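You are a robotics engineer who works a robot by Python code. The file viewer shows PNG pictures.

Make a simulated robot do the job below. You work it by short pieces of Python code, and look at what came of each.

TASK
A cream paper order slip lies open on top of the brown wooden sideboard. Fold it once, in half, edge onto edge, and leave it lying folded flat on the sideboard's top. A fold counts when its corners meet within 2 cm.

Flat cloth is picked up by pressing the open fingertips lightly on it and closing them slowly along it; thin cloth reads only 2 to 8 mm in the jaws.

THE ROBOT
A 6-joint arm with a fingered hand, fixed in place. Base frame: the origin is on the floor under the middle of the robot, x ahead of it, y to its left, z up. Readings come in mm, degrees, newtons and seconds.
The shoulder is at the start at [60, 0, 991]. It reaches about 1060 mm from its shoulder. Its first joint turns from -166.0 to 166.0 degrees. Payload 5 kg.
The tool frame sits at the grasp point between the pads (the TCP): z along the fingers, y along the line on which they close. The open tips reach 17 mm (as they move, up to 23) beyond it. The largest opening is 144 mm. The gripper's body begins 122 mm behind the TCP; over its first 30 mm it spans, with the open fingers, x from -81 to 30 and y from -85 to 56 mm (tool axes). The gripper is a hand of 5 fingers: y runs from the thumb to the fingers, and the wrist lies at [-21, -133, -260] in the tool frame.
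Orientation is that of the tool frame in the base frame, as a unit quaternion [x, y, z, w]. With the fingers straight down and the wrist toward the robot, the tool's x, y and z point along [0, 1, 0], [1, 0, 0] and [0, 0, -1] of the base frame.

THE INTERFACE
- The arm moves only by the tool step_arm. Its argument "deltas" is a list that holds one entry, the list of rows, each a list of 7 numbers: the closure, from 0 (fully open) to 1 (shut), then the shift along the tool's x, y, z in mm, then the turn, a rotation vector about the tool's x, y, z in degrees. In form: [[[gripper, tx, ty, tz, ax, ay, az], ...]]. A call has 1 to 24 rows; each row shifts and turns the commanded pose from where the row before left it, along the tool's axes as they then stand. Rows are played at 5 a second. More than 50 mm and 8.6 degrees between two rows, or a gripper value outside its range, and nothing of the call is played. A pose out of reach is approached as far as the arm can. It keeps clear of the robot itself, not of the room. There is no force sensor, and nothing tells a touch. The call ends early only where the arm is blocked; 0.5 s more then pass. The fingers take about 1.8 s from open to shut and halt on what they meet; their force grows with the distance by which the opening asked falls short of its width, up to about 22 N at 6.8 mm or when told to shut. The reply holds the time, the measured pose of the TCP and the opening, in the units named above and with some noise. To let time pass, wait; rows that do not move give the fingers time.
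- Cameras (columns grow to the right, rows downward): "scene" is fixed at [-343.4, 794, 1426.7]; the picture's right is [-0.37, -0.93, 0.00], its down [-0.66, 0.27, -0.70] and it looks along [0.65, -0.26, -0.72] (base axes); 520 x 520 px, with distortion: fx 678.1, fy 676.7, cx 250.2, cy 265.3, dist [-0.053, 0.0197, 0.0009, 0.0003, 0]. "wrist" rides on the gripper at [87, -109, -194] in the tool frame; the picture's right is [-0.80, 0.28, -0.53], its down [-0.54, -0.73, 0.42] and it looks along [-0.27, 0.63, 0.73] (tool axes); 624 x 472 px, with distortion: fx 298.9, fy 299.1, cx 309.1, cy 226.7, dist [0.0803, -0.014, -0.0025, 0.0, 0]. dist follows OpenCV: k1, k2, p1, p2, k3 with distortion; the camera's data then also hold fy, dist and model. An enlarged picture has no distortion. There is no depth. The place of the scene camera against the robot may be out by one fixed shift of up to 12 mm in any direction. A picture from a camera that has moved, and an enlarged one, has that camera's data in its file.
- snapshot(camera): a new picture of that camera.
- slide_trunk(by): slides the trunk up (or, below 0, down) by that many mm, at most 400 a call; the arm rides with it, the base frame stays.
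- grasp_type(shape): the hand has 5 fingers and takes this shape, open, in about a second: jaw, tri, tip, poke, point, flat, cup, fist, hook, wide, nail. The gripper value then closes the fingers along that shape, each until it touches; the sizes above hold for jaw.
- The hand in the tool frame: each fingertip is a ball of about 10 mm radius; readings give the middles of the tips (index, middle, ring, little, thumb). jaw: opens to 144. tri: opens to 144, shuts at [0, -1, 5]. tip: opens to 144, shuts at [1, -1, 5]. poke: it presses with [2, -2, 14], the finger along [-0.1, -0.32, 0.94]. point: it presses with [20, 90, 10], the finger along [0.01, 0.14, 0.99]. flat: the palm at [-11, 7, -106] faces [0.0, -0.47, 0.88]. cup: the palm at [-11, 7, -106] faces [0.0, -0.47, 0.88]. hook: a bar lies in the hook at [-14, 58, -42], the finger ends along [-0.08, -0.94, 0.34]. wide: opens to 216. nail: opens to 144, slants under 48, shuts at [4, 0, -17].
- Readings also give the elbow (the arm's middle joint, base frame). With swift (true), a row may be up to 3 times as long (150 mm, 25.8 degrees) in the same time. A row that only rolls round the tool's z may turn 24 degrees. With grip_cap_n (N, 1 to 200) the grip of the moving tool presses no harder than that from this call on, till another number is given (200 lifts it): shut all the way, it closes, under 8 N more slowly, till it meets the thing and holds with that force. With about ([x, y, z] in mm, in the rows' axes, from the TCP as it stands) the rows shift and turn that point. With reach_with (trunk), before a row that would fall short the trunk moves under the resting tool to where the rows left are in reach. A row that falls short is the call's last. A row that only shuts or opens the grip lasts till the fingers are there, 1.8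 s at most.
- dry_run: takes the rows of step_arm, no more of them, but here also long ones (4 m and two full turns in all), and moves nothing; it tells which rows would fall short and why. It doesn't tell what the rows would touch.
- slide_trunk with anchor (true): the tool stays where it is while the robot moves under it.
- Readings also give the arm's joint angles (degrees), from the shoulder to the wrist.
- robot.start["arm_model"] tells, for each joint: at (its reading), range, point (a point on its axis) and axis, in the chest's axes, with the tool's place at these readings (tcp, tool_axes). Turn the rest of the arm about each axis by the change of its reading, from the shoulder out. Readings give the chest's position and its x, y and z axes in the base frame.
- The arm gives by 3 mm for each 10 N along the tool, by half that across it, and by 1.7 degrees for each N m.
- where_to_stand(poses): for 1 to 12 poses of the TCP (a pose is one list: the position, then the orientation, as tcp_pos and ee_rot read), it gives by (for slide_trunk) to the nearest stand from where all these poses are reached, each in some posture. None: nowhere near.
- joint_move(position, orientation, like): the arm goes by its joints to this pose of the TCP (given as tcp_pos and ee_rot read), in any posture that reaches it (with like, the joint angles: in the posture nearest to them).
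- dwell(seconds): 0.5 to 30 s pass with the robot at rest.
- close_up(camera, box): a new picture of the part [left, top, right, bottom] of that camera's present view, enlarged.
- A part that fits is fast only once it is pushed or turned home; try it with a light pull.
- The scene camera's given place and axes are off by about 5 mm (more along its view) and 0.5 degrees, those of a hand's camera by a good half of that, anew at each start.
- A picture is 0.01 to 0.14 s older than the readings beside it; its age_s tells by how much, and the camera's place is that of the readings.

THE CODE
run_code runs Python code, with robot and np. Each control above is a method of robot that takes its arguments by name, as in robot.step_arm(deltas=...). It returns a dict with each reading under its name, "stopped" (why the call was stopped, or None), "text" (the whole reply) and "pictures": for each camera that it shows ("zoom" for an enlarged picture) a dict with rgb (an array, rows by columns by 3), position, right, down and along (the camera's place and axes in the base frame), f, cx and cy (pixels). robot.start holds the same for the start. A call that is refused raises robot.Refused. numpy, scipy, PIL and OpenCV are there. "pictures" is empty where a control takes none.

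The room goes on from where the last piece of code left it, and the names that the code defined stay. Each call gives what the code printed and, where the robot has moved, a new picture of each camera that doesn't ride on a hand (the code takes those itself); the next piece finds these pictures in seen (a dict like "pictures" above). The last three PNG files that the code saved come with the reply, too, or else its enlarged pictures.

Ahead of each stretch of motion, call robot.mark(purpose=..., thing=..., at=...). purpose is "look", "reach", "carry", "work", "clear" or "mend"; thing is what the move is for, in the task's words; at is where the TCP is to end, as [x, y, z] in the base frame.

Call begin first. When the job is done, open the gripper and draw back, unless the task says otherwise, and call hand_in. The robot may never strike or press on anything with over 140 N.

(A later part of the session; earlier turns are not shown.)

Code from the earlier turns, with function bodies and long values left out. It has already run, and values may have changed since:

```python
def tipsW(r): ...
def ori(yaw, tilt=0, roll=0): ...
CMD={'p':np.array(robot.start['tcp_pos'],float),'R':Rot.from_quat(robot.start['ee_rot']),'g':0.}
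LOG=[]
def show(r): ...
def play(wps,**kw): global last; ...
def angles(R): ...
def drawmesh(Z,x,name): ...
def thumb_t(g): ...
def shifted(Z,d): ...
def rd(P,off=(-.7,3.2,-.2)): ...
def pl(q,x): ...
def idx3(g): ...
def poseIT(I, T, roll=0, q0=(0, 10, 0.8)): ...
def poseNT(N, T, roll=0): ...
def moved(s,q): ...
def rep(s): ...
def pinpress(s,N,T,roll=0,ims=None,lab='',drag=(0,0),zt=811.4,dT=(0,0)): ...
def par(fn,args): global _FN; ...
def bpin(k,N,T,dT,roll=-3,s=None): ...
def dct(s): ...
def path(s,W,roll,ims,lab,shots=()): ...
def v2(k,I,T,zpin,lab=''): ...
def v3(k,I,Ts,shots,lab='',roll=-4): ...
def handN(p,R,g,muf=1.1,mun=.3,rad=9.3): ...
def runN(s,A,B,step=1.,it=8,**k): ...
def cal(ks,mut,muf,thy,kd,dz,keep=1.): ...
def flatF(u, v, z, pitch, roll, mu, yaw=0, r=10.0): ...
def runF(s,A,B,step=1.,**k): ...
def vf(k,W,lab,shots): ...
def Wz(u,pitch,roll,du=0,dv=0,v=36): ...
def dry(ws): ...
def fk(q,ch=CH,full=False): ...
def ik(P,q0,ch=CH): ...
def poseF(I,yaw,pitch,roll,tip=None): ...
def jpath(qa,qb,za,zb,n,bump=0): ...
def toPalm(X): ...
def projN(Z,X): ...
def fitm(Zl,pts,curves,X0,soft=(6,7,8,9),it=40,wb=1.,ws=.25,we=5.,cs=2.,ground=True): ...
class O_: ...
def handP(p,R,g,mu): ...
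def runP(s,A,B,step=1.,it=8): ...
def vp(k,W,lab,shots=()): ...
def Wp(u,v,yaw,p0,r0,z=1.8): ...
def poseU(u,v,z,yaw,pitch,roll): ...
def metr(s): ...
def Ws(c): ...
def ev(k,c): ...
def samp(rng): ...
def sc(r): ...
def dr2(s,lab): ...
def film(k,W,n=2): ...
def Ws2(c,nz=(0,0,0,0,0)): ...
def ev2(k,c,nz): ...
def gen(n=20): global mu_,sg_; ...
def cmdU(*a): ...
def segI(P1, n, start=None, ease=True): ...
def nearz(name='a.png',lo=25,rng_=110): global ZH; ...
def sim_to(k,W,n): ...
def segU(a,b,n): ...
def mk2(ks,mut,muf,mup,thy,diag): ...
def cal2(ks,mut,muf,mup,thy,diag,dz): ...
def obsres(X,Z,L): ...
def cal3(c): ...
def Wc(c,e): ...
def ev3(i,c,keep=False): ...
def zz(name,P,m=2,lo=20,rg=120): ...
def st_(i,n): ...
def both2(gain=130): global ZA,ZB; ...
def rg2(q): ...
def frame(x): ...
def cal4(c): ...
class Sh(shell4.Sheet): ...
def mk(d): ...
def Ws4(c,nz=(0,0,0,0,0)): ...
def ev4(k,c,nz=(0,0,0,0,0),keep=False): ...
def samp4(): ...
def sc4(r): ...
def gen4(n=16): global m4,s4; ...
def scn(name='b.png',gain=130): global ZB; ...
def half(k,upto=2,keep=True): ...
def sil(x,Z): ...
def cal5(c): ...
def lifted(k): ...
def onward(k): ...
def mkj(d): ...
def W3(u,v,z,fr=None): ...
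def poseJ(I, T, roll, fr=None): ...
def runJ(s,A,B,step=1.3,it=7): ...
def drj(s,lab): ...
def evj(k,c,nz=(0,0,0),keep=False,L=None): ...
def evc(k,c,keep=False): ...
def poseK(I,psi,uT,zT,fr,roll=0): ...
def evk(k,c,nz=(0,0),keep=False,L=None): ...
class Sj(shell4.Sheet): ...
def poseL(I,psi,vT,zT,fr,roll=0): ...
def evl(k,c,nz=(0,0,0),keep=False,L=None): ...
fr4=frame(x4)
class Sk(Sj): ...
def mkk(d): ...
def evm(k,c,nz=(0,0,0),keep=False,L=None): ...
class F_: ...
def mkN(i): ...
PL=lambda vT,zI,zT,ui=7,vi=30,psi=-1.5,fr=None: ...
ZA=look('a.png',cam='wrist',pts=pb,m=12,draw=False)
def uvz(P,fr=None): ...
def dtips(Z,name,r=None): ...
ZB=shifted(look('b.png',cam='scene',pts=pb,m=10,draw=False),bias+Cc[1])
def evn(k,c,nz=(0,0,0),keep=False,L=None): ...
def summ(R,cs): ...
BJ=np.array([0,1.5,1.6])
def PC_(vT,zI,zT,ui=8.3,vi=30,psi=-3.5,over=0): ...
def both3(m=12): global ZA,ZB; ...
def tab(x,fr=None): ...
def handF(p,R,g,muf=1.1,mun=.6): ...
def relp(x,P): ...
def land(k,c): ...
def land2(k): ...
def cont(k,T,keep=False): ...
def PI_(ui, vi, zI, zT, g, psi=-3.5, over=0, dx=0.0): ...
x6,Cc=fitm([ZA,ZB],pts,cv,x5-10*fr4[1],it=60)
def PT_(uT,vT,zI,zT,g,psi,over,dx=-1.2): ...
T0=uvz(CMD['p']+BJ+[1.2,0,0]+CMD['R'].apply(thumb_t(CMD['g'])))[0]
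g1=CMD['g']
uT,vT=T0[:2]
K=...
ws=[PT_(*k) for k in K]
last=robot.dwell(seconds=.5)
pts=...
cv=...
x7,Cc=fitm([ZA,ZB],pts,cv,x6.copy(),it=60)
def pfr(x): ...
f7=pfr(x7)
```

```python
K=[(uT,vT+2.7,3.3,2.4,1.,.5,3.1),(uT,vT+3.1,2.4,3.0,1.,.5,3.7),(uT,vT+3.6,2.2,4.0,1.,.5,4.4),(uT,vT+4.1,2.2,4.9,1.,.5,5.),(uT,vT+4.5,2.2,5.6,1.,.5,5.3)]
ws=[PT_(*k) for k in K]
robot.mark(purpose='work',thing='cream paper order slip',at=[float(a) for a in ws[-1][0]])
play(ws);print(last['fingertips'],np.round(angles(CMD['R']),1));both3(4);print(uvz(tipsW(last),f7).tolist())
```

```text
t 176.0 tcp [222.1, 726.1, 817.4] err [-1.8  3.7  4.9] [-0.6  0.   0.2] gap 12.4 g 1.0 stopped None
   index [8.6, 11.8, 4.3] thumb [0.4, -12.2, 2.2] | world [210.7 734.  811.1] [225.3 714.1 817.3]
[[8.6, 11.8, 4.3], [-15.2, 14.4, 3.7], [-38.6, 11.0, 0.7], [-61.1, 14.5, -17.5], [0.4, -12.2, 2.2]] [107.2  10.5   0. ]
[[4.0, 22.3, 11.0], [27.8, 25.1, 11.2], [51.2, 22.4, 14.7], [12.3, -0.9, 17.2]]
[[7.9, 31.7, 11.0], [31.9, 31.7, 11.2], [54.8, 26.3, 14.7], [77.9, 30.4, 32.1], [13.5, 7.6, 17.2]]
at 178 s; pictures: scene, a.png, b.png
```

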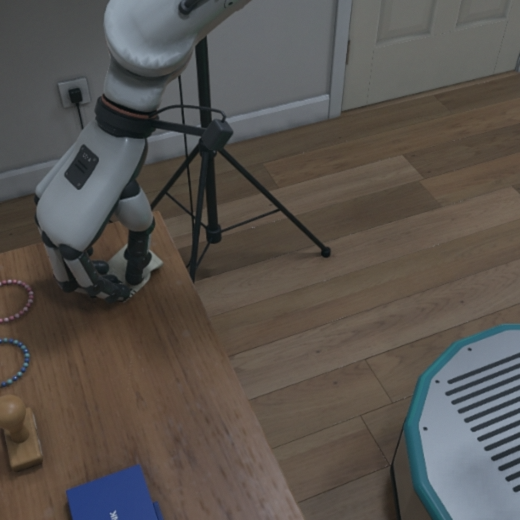

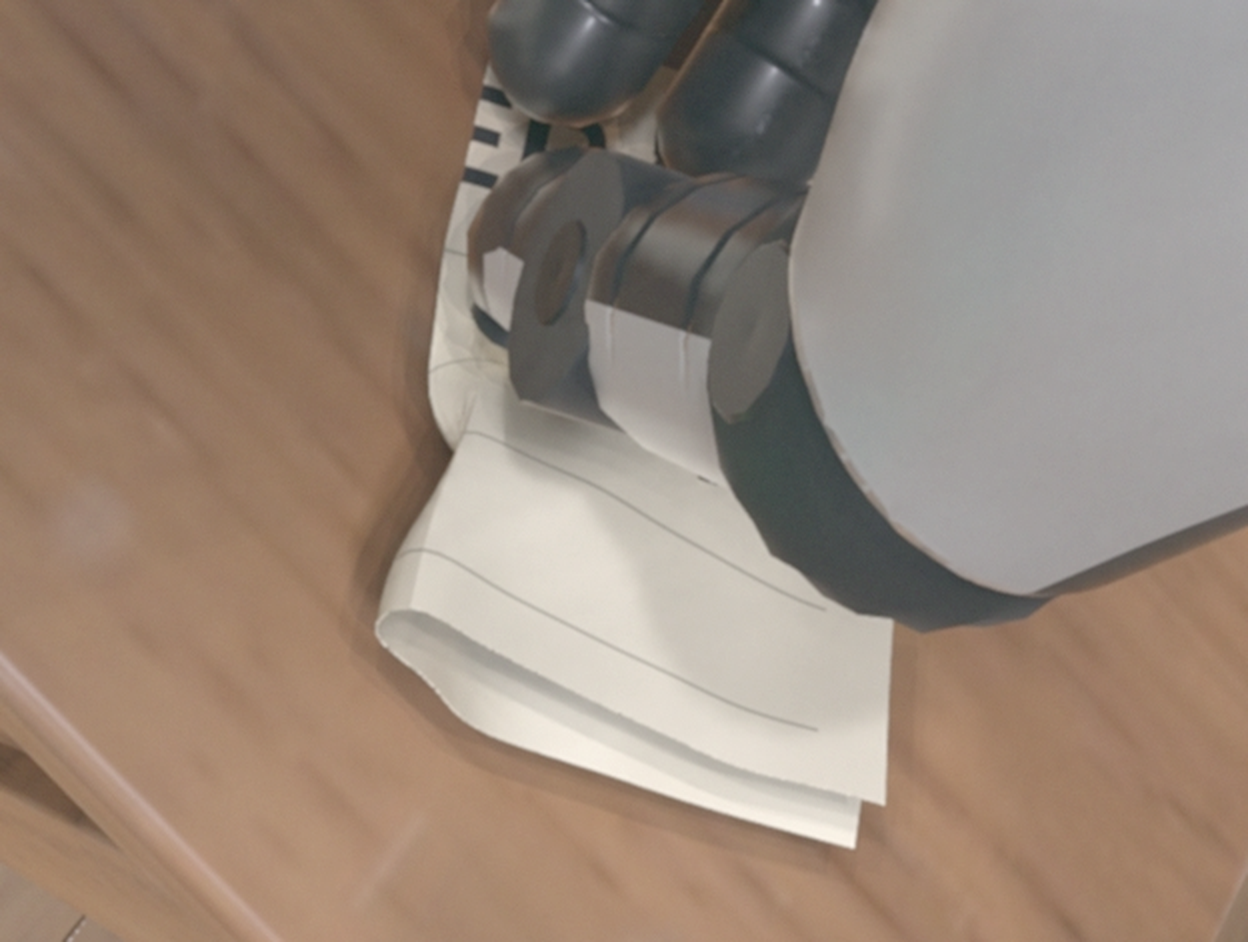

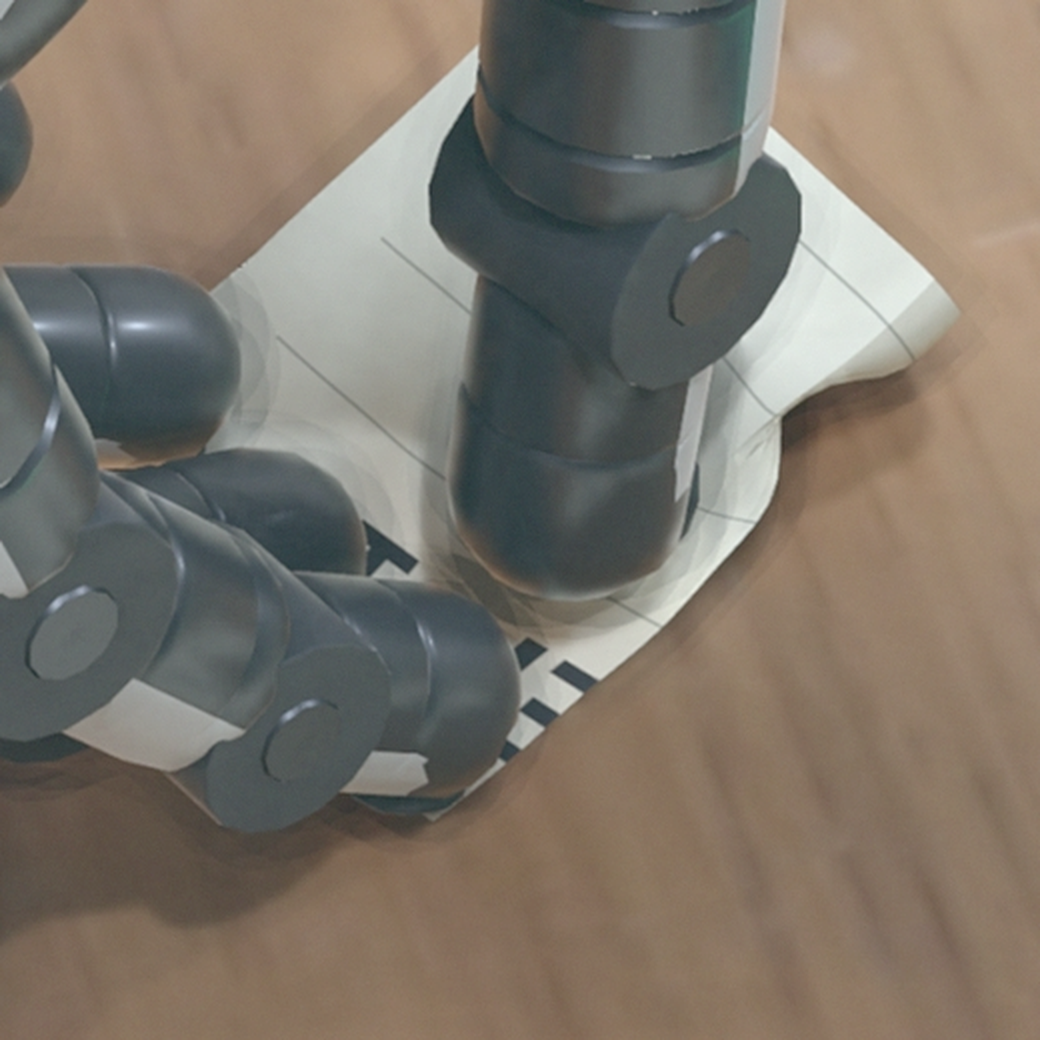

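```python
pts=[(0,(856,848),(-63.5,-38.1)),(0,(886,805),(63.5,-38.1)),(0,(818,730),(56,-32)),(0,(824,609),(56,-18.3)),(1,(433,820),(0,38.1)),(1,(278,336),(56,9.1)),(1,(382,237),(56,-4.6))]
cv=[(0,('v',-38.1,4,63.5),[(388,616),(412,610),(470,638),(550,678),(650,727),(750,770),(830,790)]),(0,('v',-38.1,-63.5,4),[(378,635),(420,675),(465,722),(520,747),(620,778),(740,815)]),
(0,('v',-32,0,56),[(402,552),(425,550),(470,572),(540,617),(640,660),(740,708)]),(0,('v',-18.3,4,56),[(466,432),(520,452),(600,488),(700,550)]),(0,('v',-4.6,0,20),[(432,372),(455,361)]),(0,('v',9.1,0,20),[(445,251),(466,255)]),
(0,('s',-63.5,-38.1,38.1),[(859,805)]),(0,('s',63.5,-38.1,38.1),[(888,720),(891,625)]),(0,('v',38.1,0,63.5),[(662,68),(672,72)]),
(1,('v',9.1,0,56),[(360,408),(443,477),(612,597),(660,627)]),(1,('v',-4.6,0,56),[(468,312),(700,508),(753,522)]),(1,('v',-18.3,4,56),[(727,358),(772,412)]),(1,('v',-32,0,56),[(802,238),(850,285),(890,325),(915,358)]),
(1,('v',-38.1,0,63.5),[(772,130),(850,200),(925,268),(958,315)]),(1,('s',63.5,-38.1,38.1),[(240,268),(360,155),(475,48)]),
(1,('s',0,0,38.1),[(520,750),(600,680),(662,625)])]
x8,Cc=fitm([ZA,ZB],pts,cv,x7.copy(),it=60)
drawmesh(shifted(ZA,Cc[0]),x8,'a.png');drawmesh(shifted(ZB,Cc[1]),x8,'b.png');dtips(shifted(ZB,Cc[1]),'b.png');dtips(ZA,'a.png')
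f8=pfr(x8);tab(x8,f8);print(np.degrees(np.arctan2(f8[1][1],f8[1][0])),uvz(tipsW(last),f8).tolist())
```

```text
rms obs 0.38 edge 0.07 cam [[0.5, -0.9, -0.2], [-0.5, 0.9, -0.5]]
u
[[62. 62. 62. 63. 63. 63. 63. 63. 63. 63. 63.]
 [23. 23. 24. 24. 24. 24. 24. 24. 24. 24. 24.]
 [15. 15. 16. 16. 16. 16. 16. 16. 16. 16. 16.]
 [ 8.  8. 13.  8.  8.  8.  8.  8.  8.  8.  8.]
 [ 1.  5.  9.  7.  1.  1.  1.  1.  1.  1.  1.]
 [ 2.  3.  4.  5.  7.  8.  8.  8.  8.  7.  7.]
 [10. 10. 12. 13. 14. 16. 15. 15. 15. 15. 15.]
 [18. 18. 19. 20. 22. 23. 23. 23. 23. 23. 22.]
 [55. 57. 58. 59. 60. 61. 61. 62. 62. 62. 62.]]
v
[[-36. -28. -21. -14.  -7.   1.   8.  15.  23.  31.  38.]
 [-35. -29. -23. -15.  -8.   0.   8.  15.  23.  30.  38.]
 [-31. -26. -20. -15.  -8.   0.   8.  15.  23.  31.  38.]
 [-29. -23. -16. -11.  -8.   0.   8.  15.  23.  31.  38.]
 [-28. -20. -13.  -6.  -4.   0.   8.  15.  23.  30.  38.]
 [-28. -21. -14.  -7.  -1.   0.   8.  16.  23.  31.  38.]
 [-32. -25. -19. -12.  -5.   2.   9.  17.  24.  32.  39.]]
z
[[19. 16. 14. 11.  9.  7.  5.  3.  2.  1.  1.]
 [15. 11.  8.  6.  4.  3.  2.  1.  1.  1.  1.]
 [13.  8.  5.  3.  3.  2.  2.  2.  1.  1.  1.]
 [13.  8.  3.  3.  3.  2.  2.  2.  2.  2.  2.]
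 [16. 10.  9.  5.  5.  5.  5.  4.  4.  4.  4.]
 [18. 17. 16. 11.  8.  8.  8.  8.  7.  7.  6.]
 [25. 24. 21. 18. 11.  4.  4.  3.  3.  2.  2.]
 [26. 23. 22. 18. 14.  7.  7.  6.  6.  5.  4.]
 [25. 21. 21. 20. 16.  9.  8.  8.  7.  6.  5.]
 [25. 21. 19. 18. 17. 13.  7.  6.  7.  7.  6.]
 [32. 28. 24. 21. 18. 15. 13. 11. 10.  9.  8.]]
corners 15.3 7.9
115.87395419309894 [[9.2, 32.3, 11.0], [33.2, 31.2, 11.2], [55.8, 24.8, 14.7], [79.1, 27.8, 32.1], [13.7, 8.0, 17.2]]
at 178 s; pictures: b.png, a.png
```

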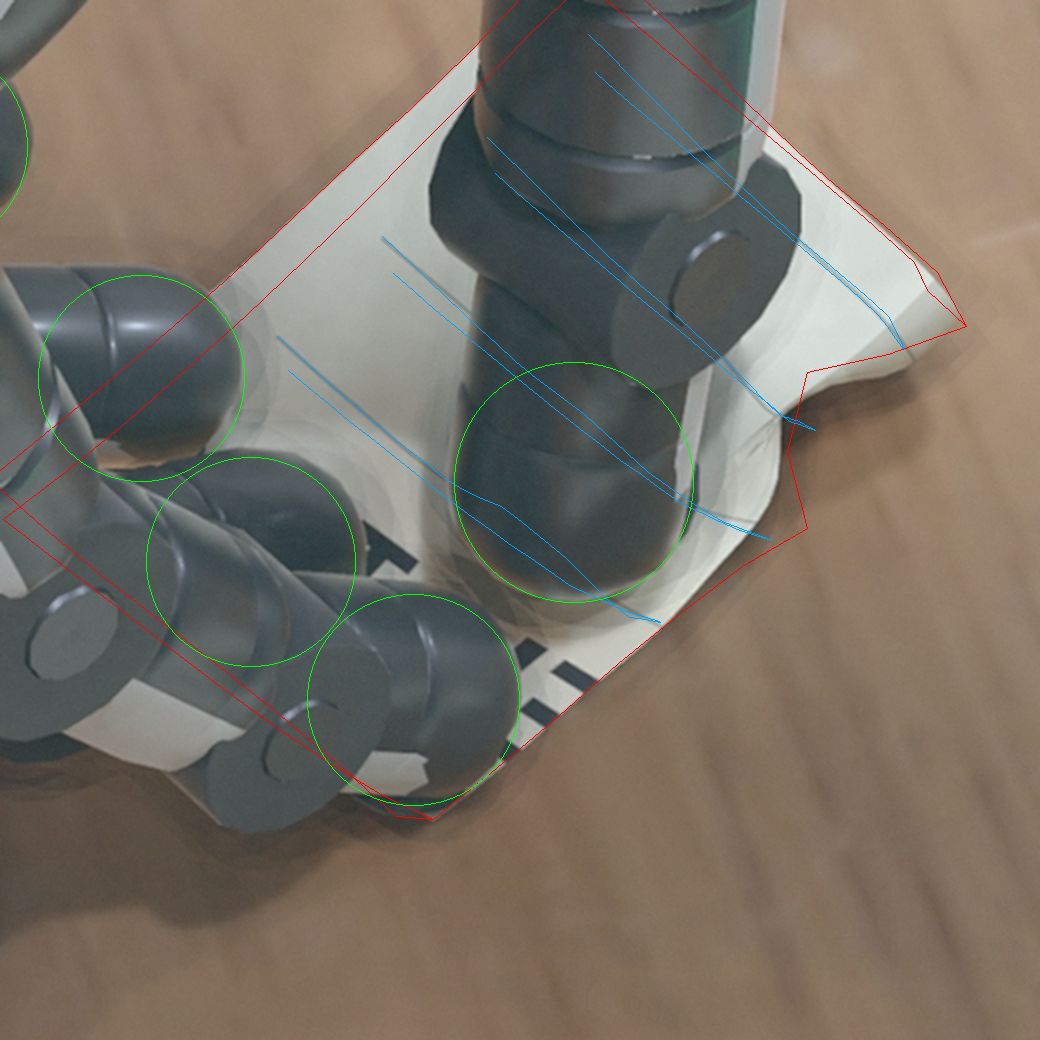

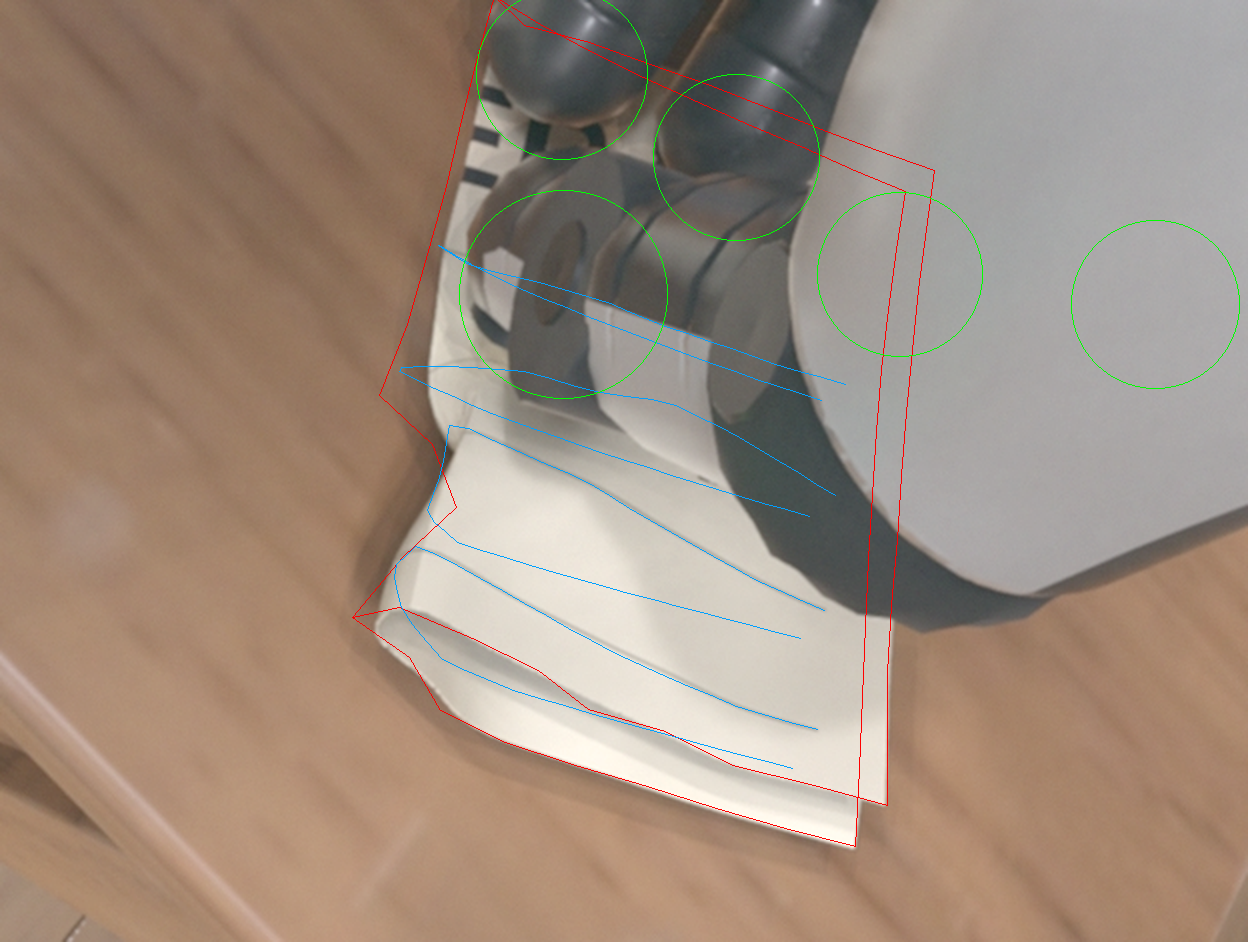

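```python
YAW=angles(CMD['R'])[0];Yh=np.array([np.cos(np.radians(YAW)),np.sin(np.radians(YAW)),0])
AN=CMD['p']+CMD['R'].apply([-3.5,13.1,4.0]);TL0=angles(CMD['R'])[1]
def PA_(tilt,g,down=0,yA=None,zA=5.,dv=0):
    R=ori(YAW,tilt,0);A=[-3.5,82.3-72*g if yA is None else yA,zA]
    return AN+Yh*(dv+np.radians(tilt-TL0)*10)-[0,0,down]-R.apply(A),R,g
ws=[PA_(9.2,1.,.8,13.1,4.),PA_(8.,1.,1.2,13.1,4.),PA_(7.2,.935,1.2,14.2,4.4),PA_(6.9,.935,1.2,14.6,4.5)]
robot.mark(purpose='work',thing='cream paper order slip',at=[float(a) for a in ws[-1][0]])
play(ws);print(last['fingertips'],np.round(angles(CMD['R']),1));both3(4);print(uvz(tipsW(last),f8).tolist())
drawmesh(shifted(ZB,Cc[1]),x8,'c.png')
```

```text
t 179.6 tcp [222.3, 724.8, 818.3] err [-2.3  4.8  7.1] [-0.5  0.   0. ] gap 8.7 g 0.935 stopped None
   index [8.5, 12.1, 5.2] thumb [0.4, -15.3, 3.2] | world [210.8 733.2 811.8] [226.5 709.8 816.8]
[[8.5, 12.1, 5.2], [-14.7, 13.1, 5.1], [-38.9, 15.4, 0.1], [-61.3, 18.8, -16.7], [0.4, -15.3, 3.2]] [107.2   6.9  -0. ]
[[3.9, 21.6, 11.7], [27.1, 22.8, 11.7], [51.3, 25.8, 16.4], [12.2, -5.4, 16.7]]
[[9.0, 31.6, 11.7], [32.1, 29.0, 11.7], [56.4, 28.2, 16.4], [79.4, 30.0, 32.7], [12.9, 3.6, 16.7]]
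at 180 s; pictures: scene, a.png, b.png, c.png
```

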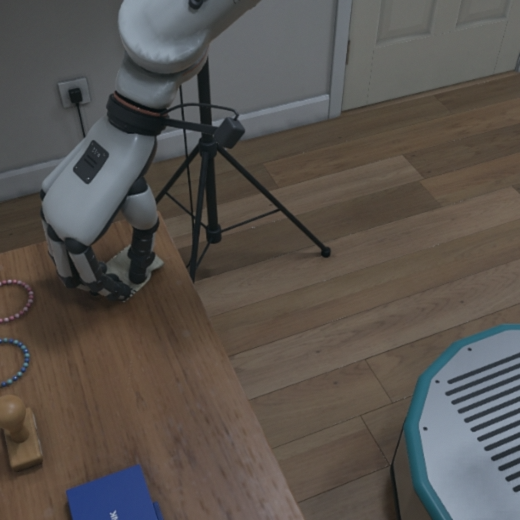

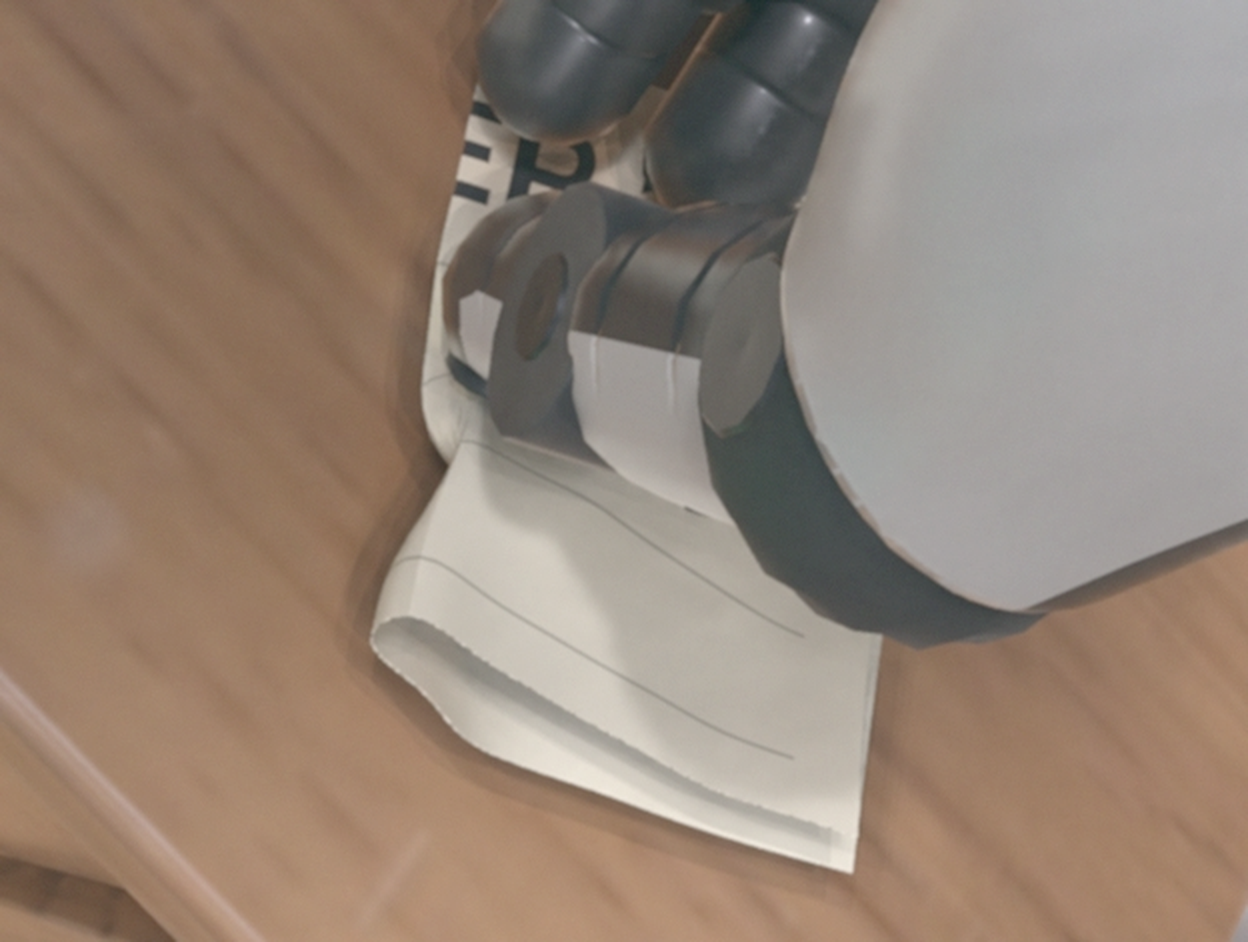

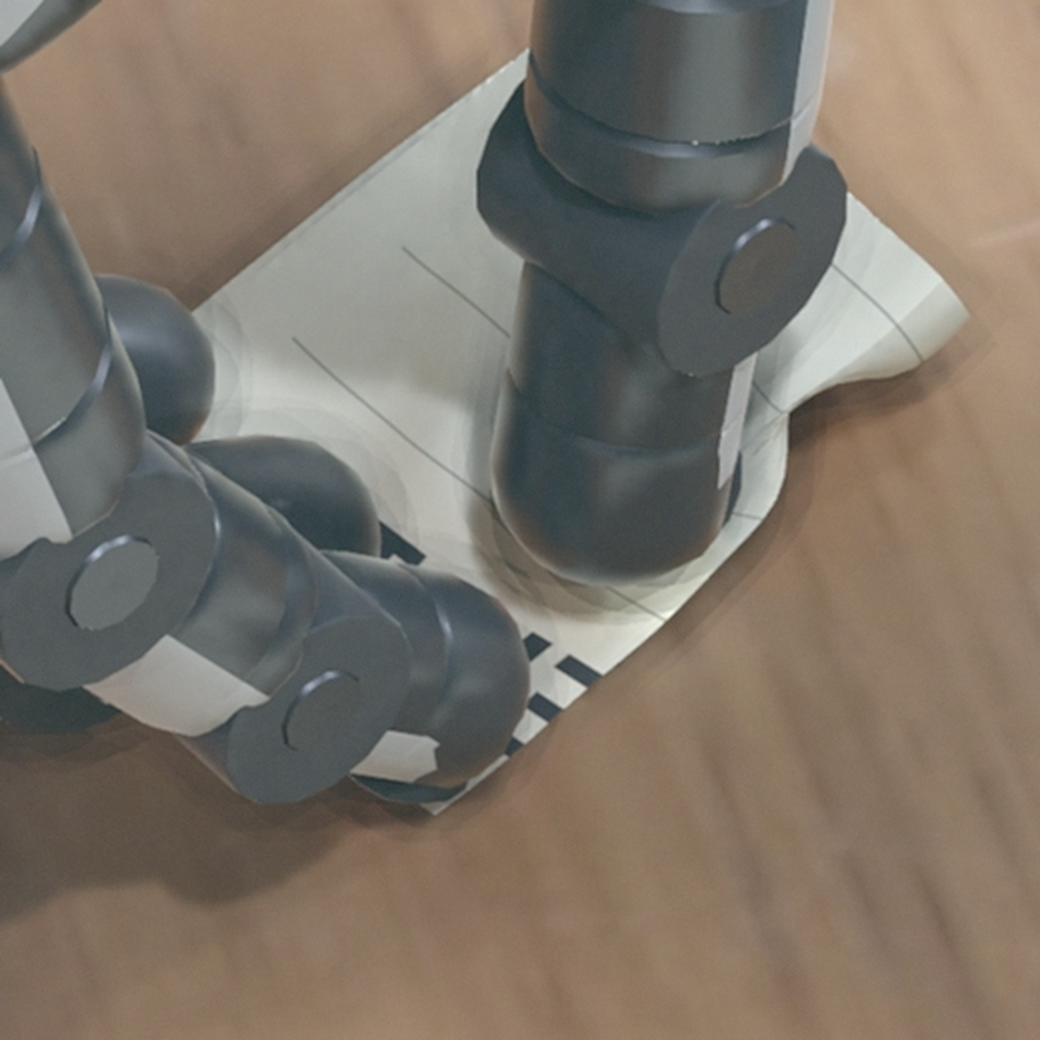

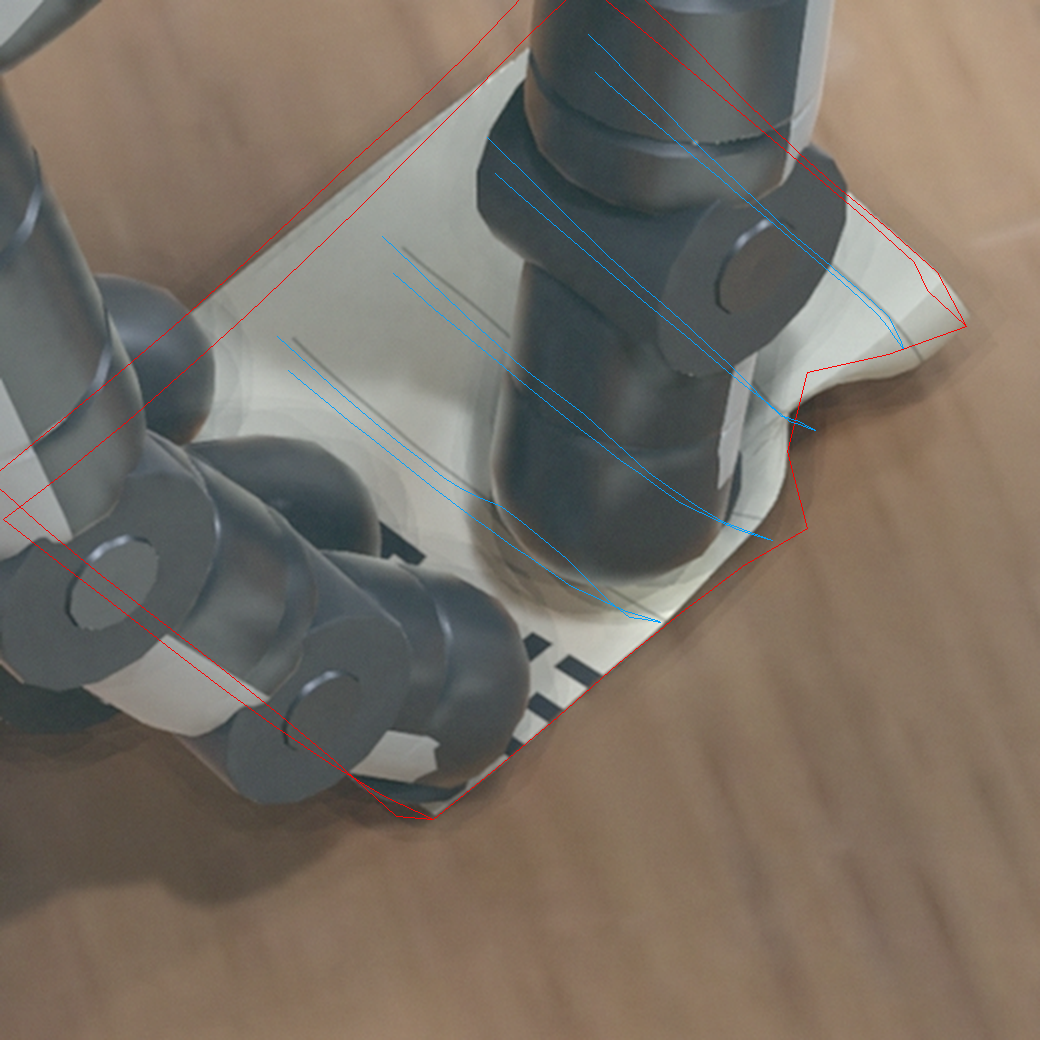

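```python
def stp(K,ref=True):
    ws=[PA_(t,g,dn,81.9-72*g,4.6,dv) for t,g,dn,dv in K]
    robot.mark(purpose='work',thing='cream paper order slip',at=[float(a) for a in ws[-1][0]])
    play(ws);print(last['fingertips'],np.round(angles(CMD['R']),1));both3(4);print(uvz(tipsW(last),f8).tolist())
stp([(5.5,.935,1.1,.2),(4.3,.913,1.1,.5)])
```

```text
t 180.5 tcp [224.1, 722.0, 817.8] err [-1.1  3.7  7. ] [-0.7 -0.   0.1] gap 14.6 g 0.913 stopped None
   index [8.2, 13.6, 4.7] thumb [1.2, -15.0, 3.3] | world [212.4 732.3 812.3] [227.4 707.1 815.4]
[[8.2, 13.6, 4.7], [-15.4, 16.8, 5.3], [-39.0, 17.2, -1.0], [-61.3, 18.8, -16.7], [1.2, -15.0, 3.3]] [107.2   4.3  -0. ]
[[5.1, 20.2, 12.2], [28.7, 23.5, 11.4], [52.3, 24.5, 17.6], [12.3, -8.2, 15.3]]
[[10.0, 30.0, 12.2], [33.8, 29.6, 11.4], [57.2, 26.8, 17.6], [79.6, 25.9, 33.2], [12.6, 0.8, 15.3]]
at 181 s; pictures: scene, a.png, b.png
```

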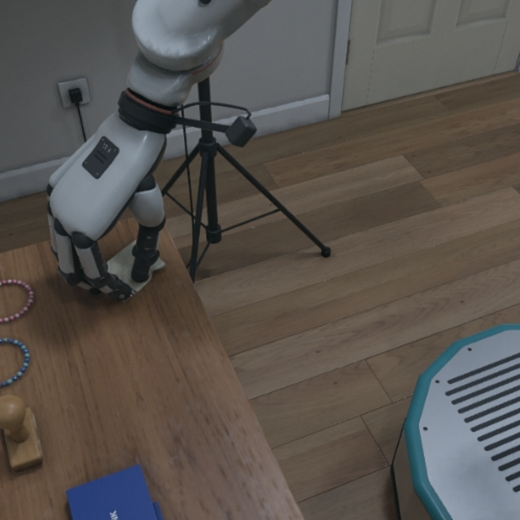

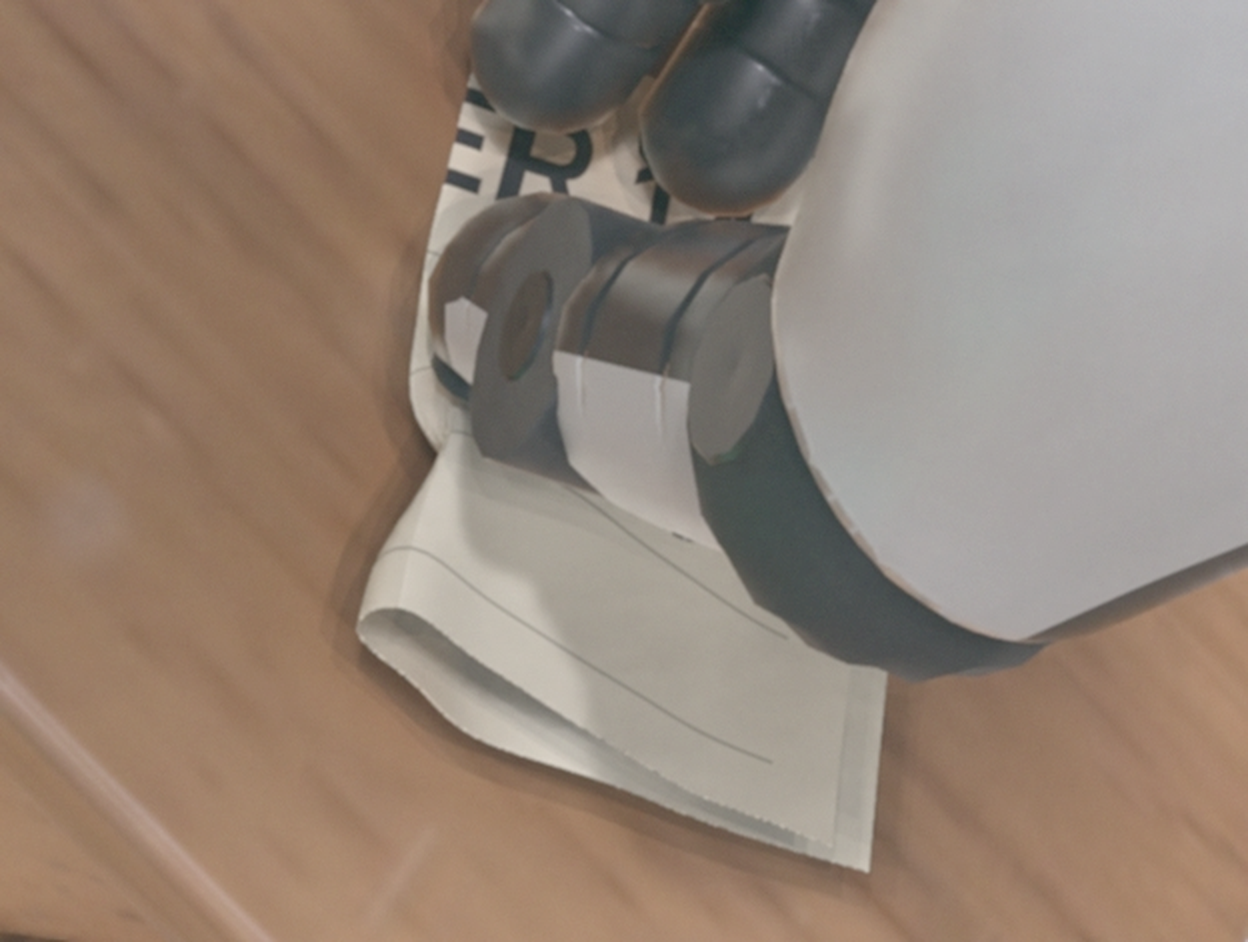

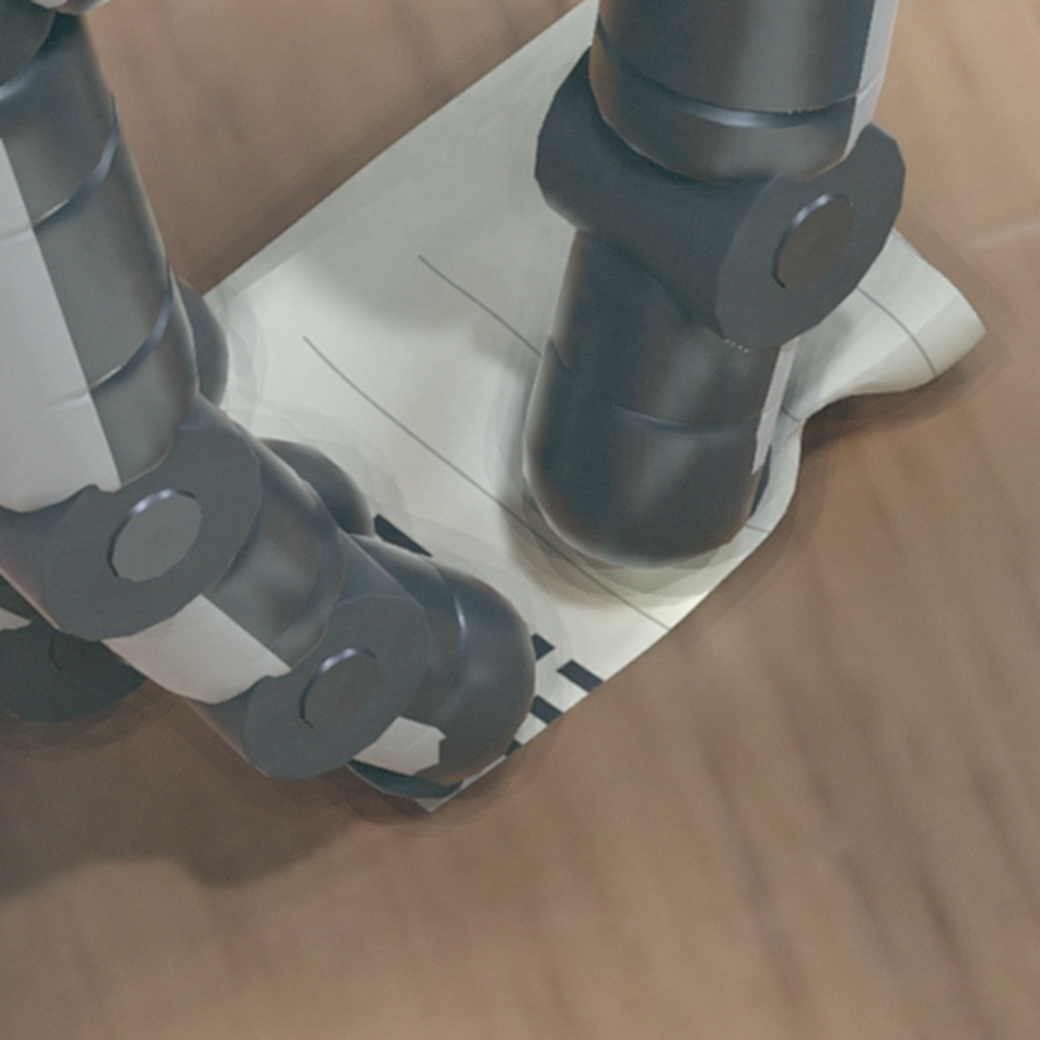

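```python
stp([(4.1,.891,1.1,.5)])
```

```text
t 181.4 tcp [223.5, 721.0, 816.4] err [-2.1  4.2  5.5] [-0.5 -0.   0.1] gap 14.8 g 0.891 stopped None
   index [7.6, 14.3, 4.6] thumb [-0.5, -14.3, 2.9] | world [212.1 732.1 810.9] [228.2 707.3 814.4]
[[7.6, 14.3, 4.6], [-15.1, 16.8, 5.0], [-39.4, 18.1, 0.2], [-59.4, 20.7, -17.4], [-0.5, -14.3, 2.9]] [107.2   4.1  -0. ]
[[4.8, 20.1, 10.8], [27.5, 22.8, 10.3], [51.8, 24.6, 15.0], [13.1, -8.2, 14.3]]
[[9.7, 30.0, 10.8], [32.5, 29.0, 10.3], [56.8, 26.9, 15.0], [77.1, 27.5, 32.4], [13.4, 0.6, 14.3]]
at 181 s; pictures: scene, a.png, b.png
```

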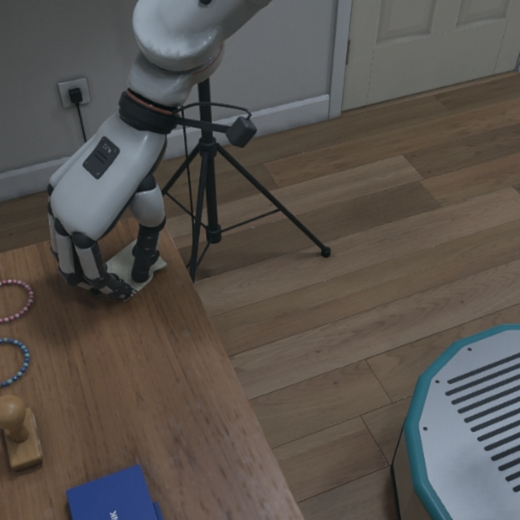

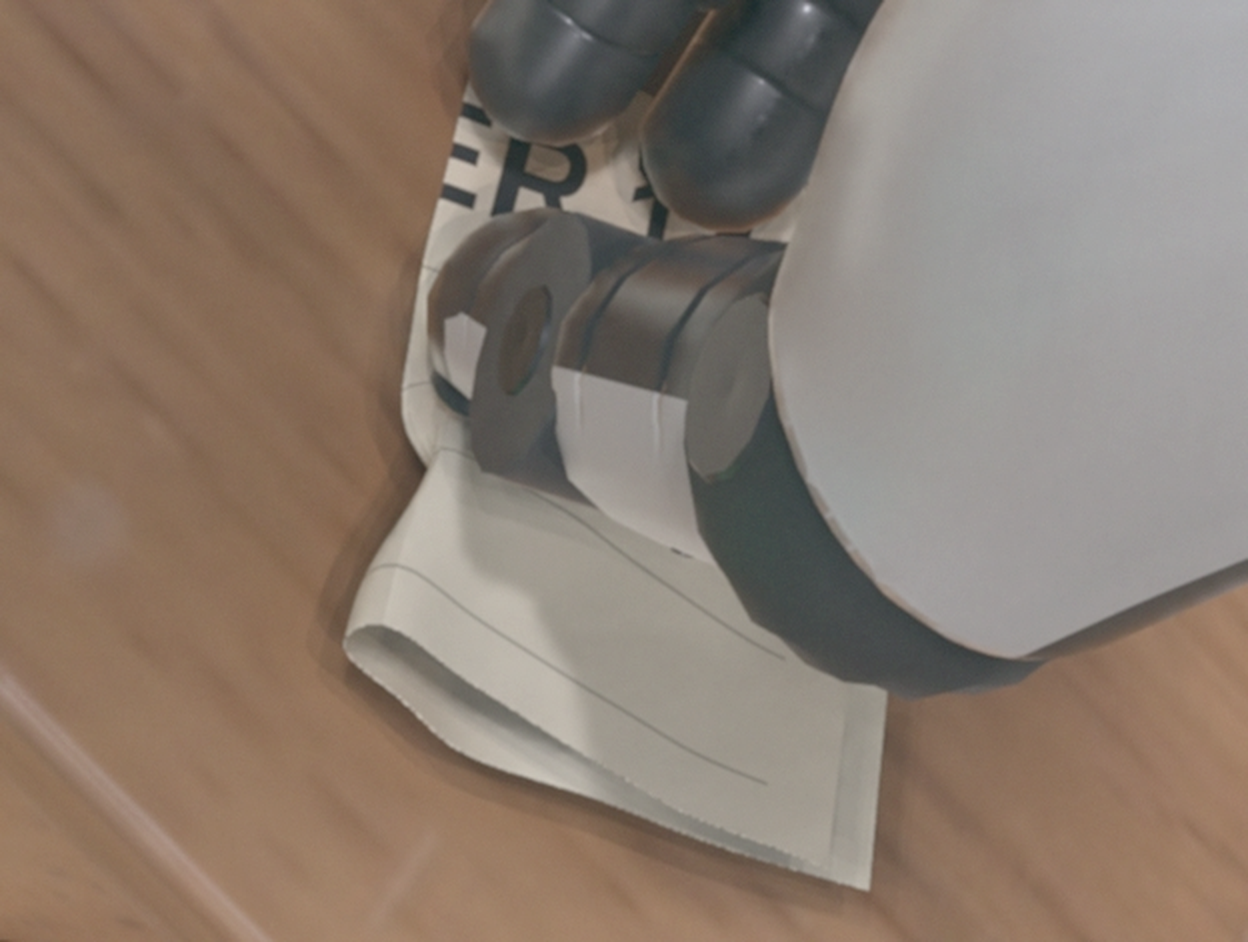

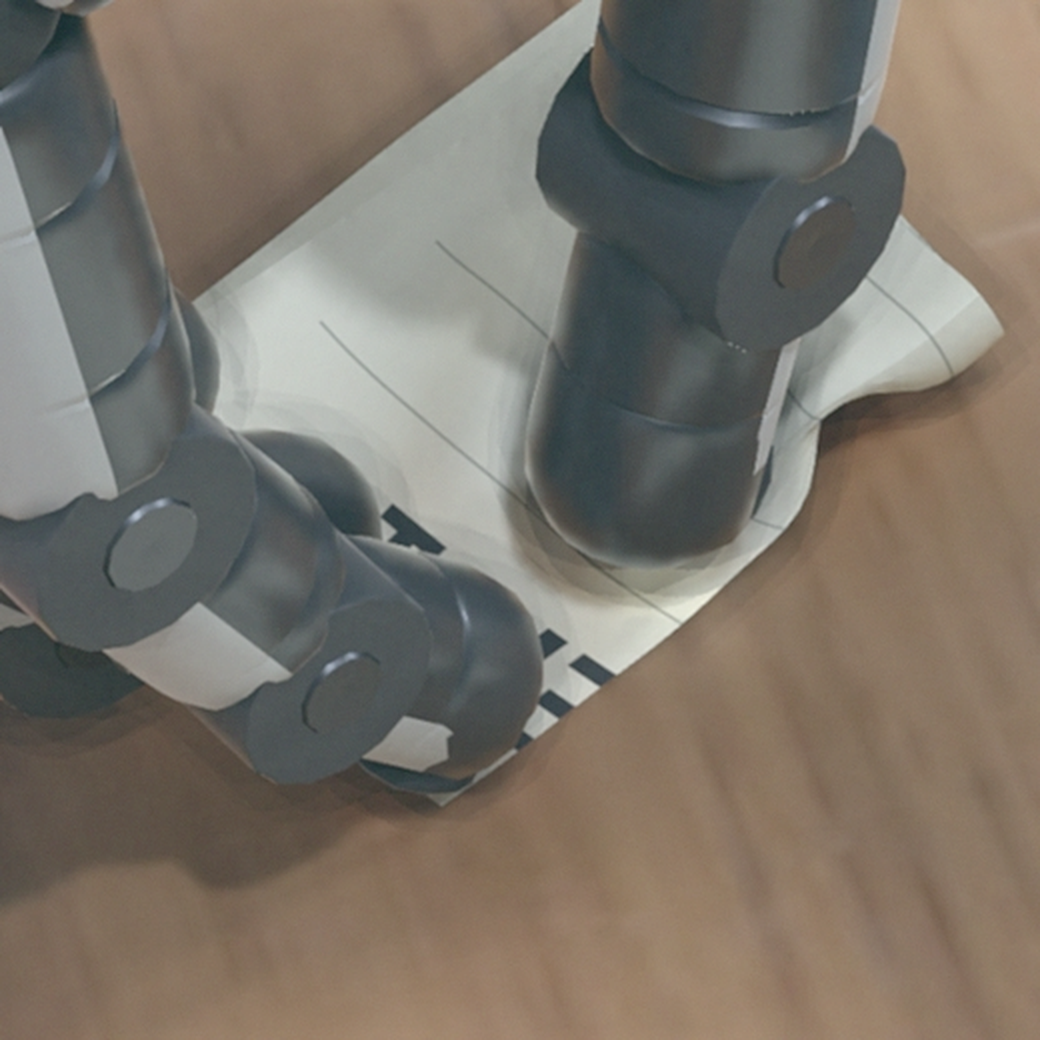

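```python
stp([(4.8,.891,1.2,.7),(5.2,.891,1.3,.9)])
```

```text
t 182.4 tcp [225.3, 720.7, 817.6] err [-0.1  3.2  6.6] [-0.6  0.   0.2] gap 18.5 g 0.891 stopped None
   index [8.6, 15.7, 4.7] thumb [0.4, -20.6, 3.6] | world [212.6 732.8 811.6] [231.  700.7 815.7]
[[8.6, 15.7, 4.7], [-14.8, 18.0, 4.7], [-39.4, 18.1, 0.2], [-60.0, 20.4, -16.8], [0.4, -20.6, 3.6]] [107.2   5.2  -0. ]
[[5.5, 20.6, 11.5], [28.9, 23.0, 11.4], [53.5, 23.6, 15.8], [13.9, -15.4, 15.6]]
[[10.4, 30.4, 11.5], [33.9, 29.0, 11.4], [58.3, 25.7, 15.8], [79.2, 26.2, 32.6], [13.0, -6.6, 15.6]]
at 183 s; pictures: scene, a.png, b.png
```

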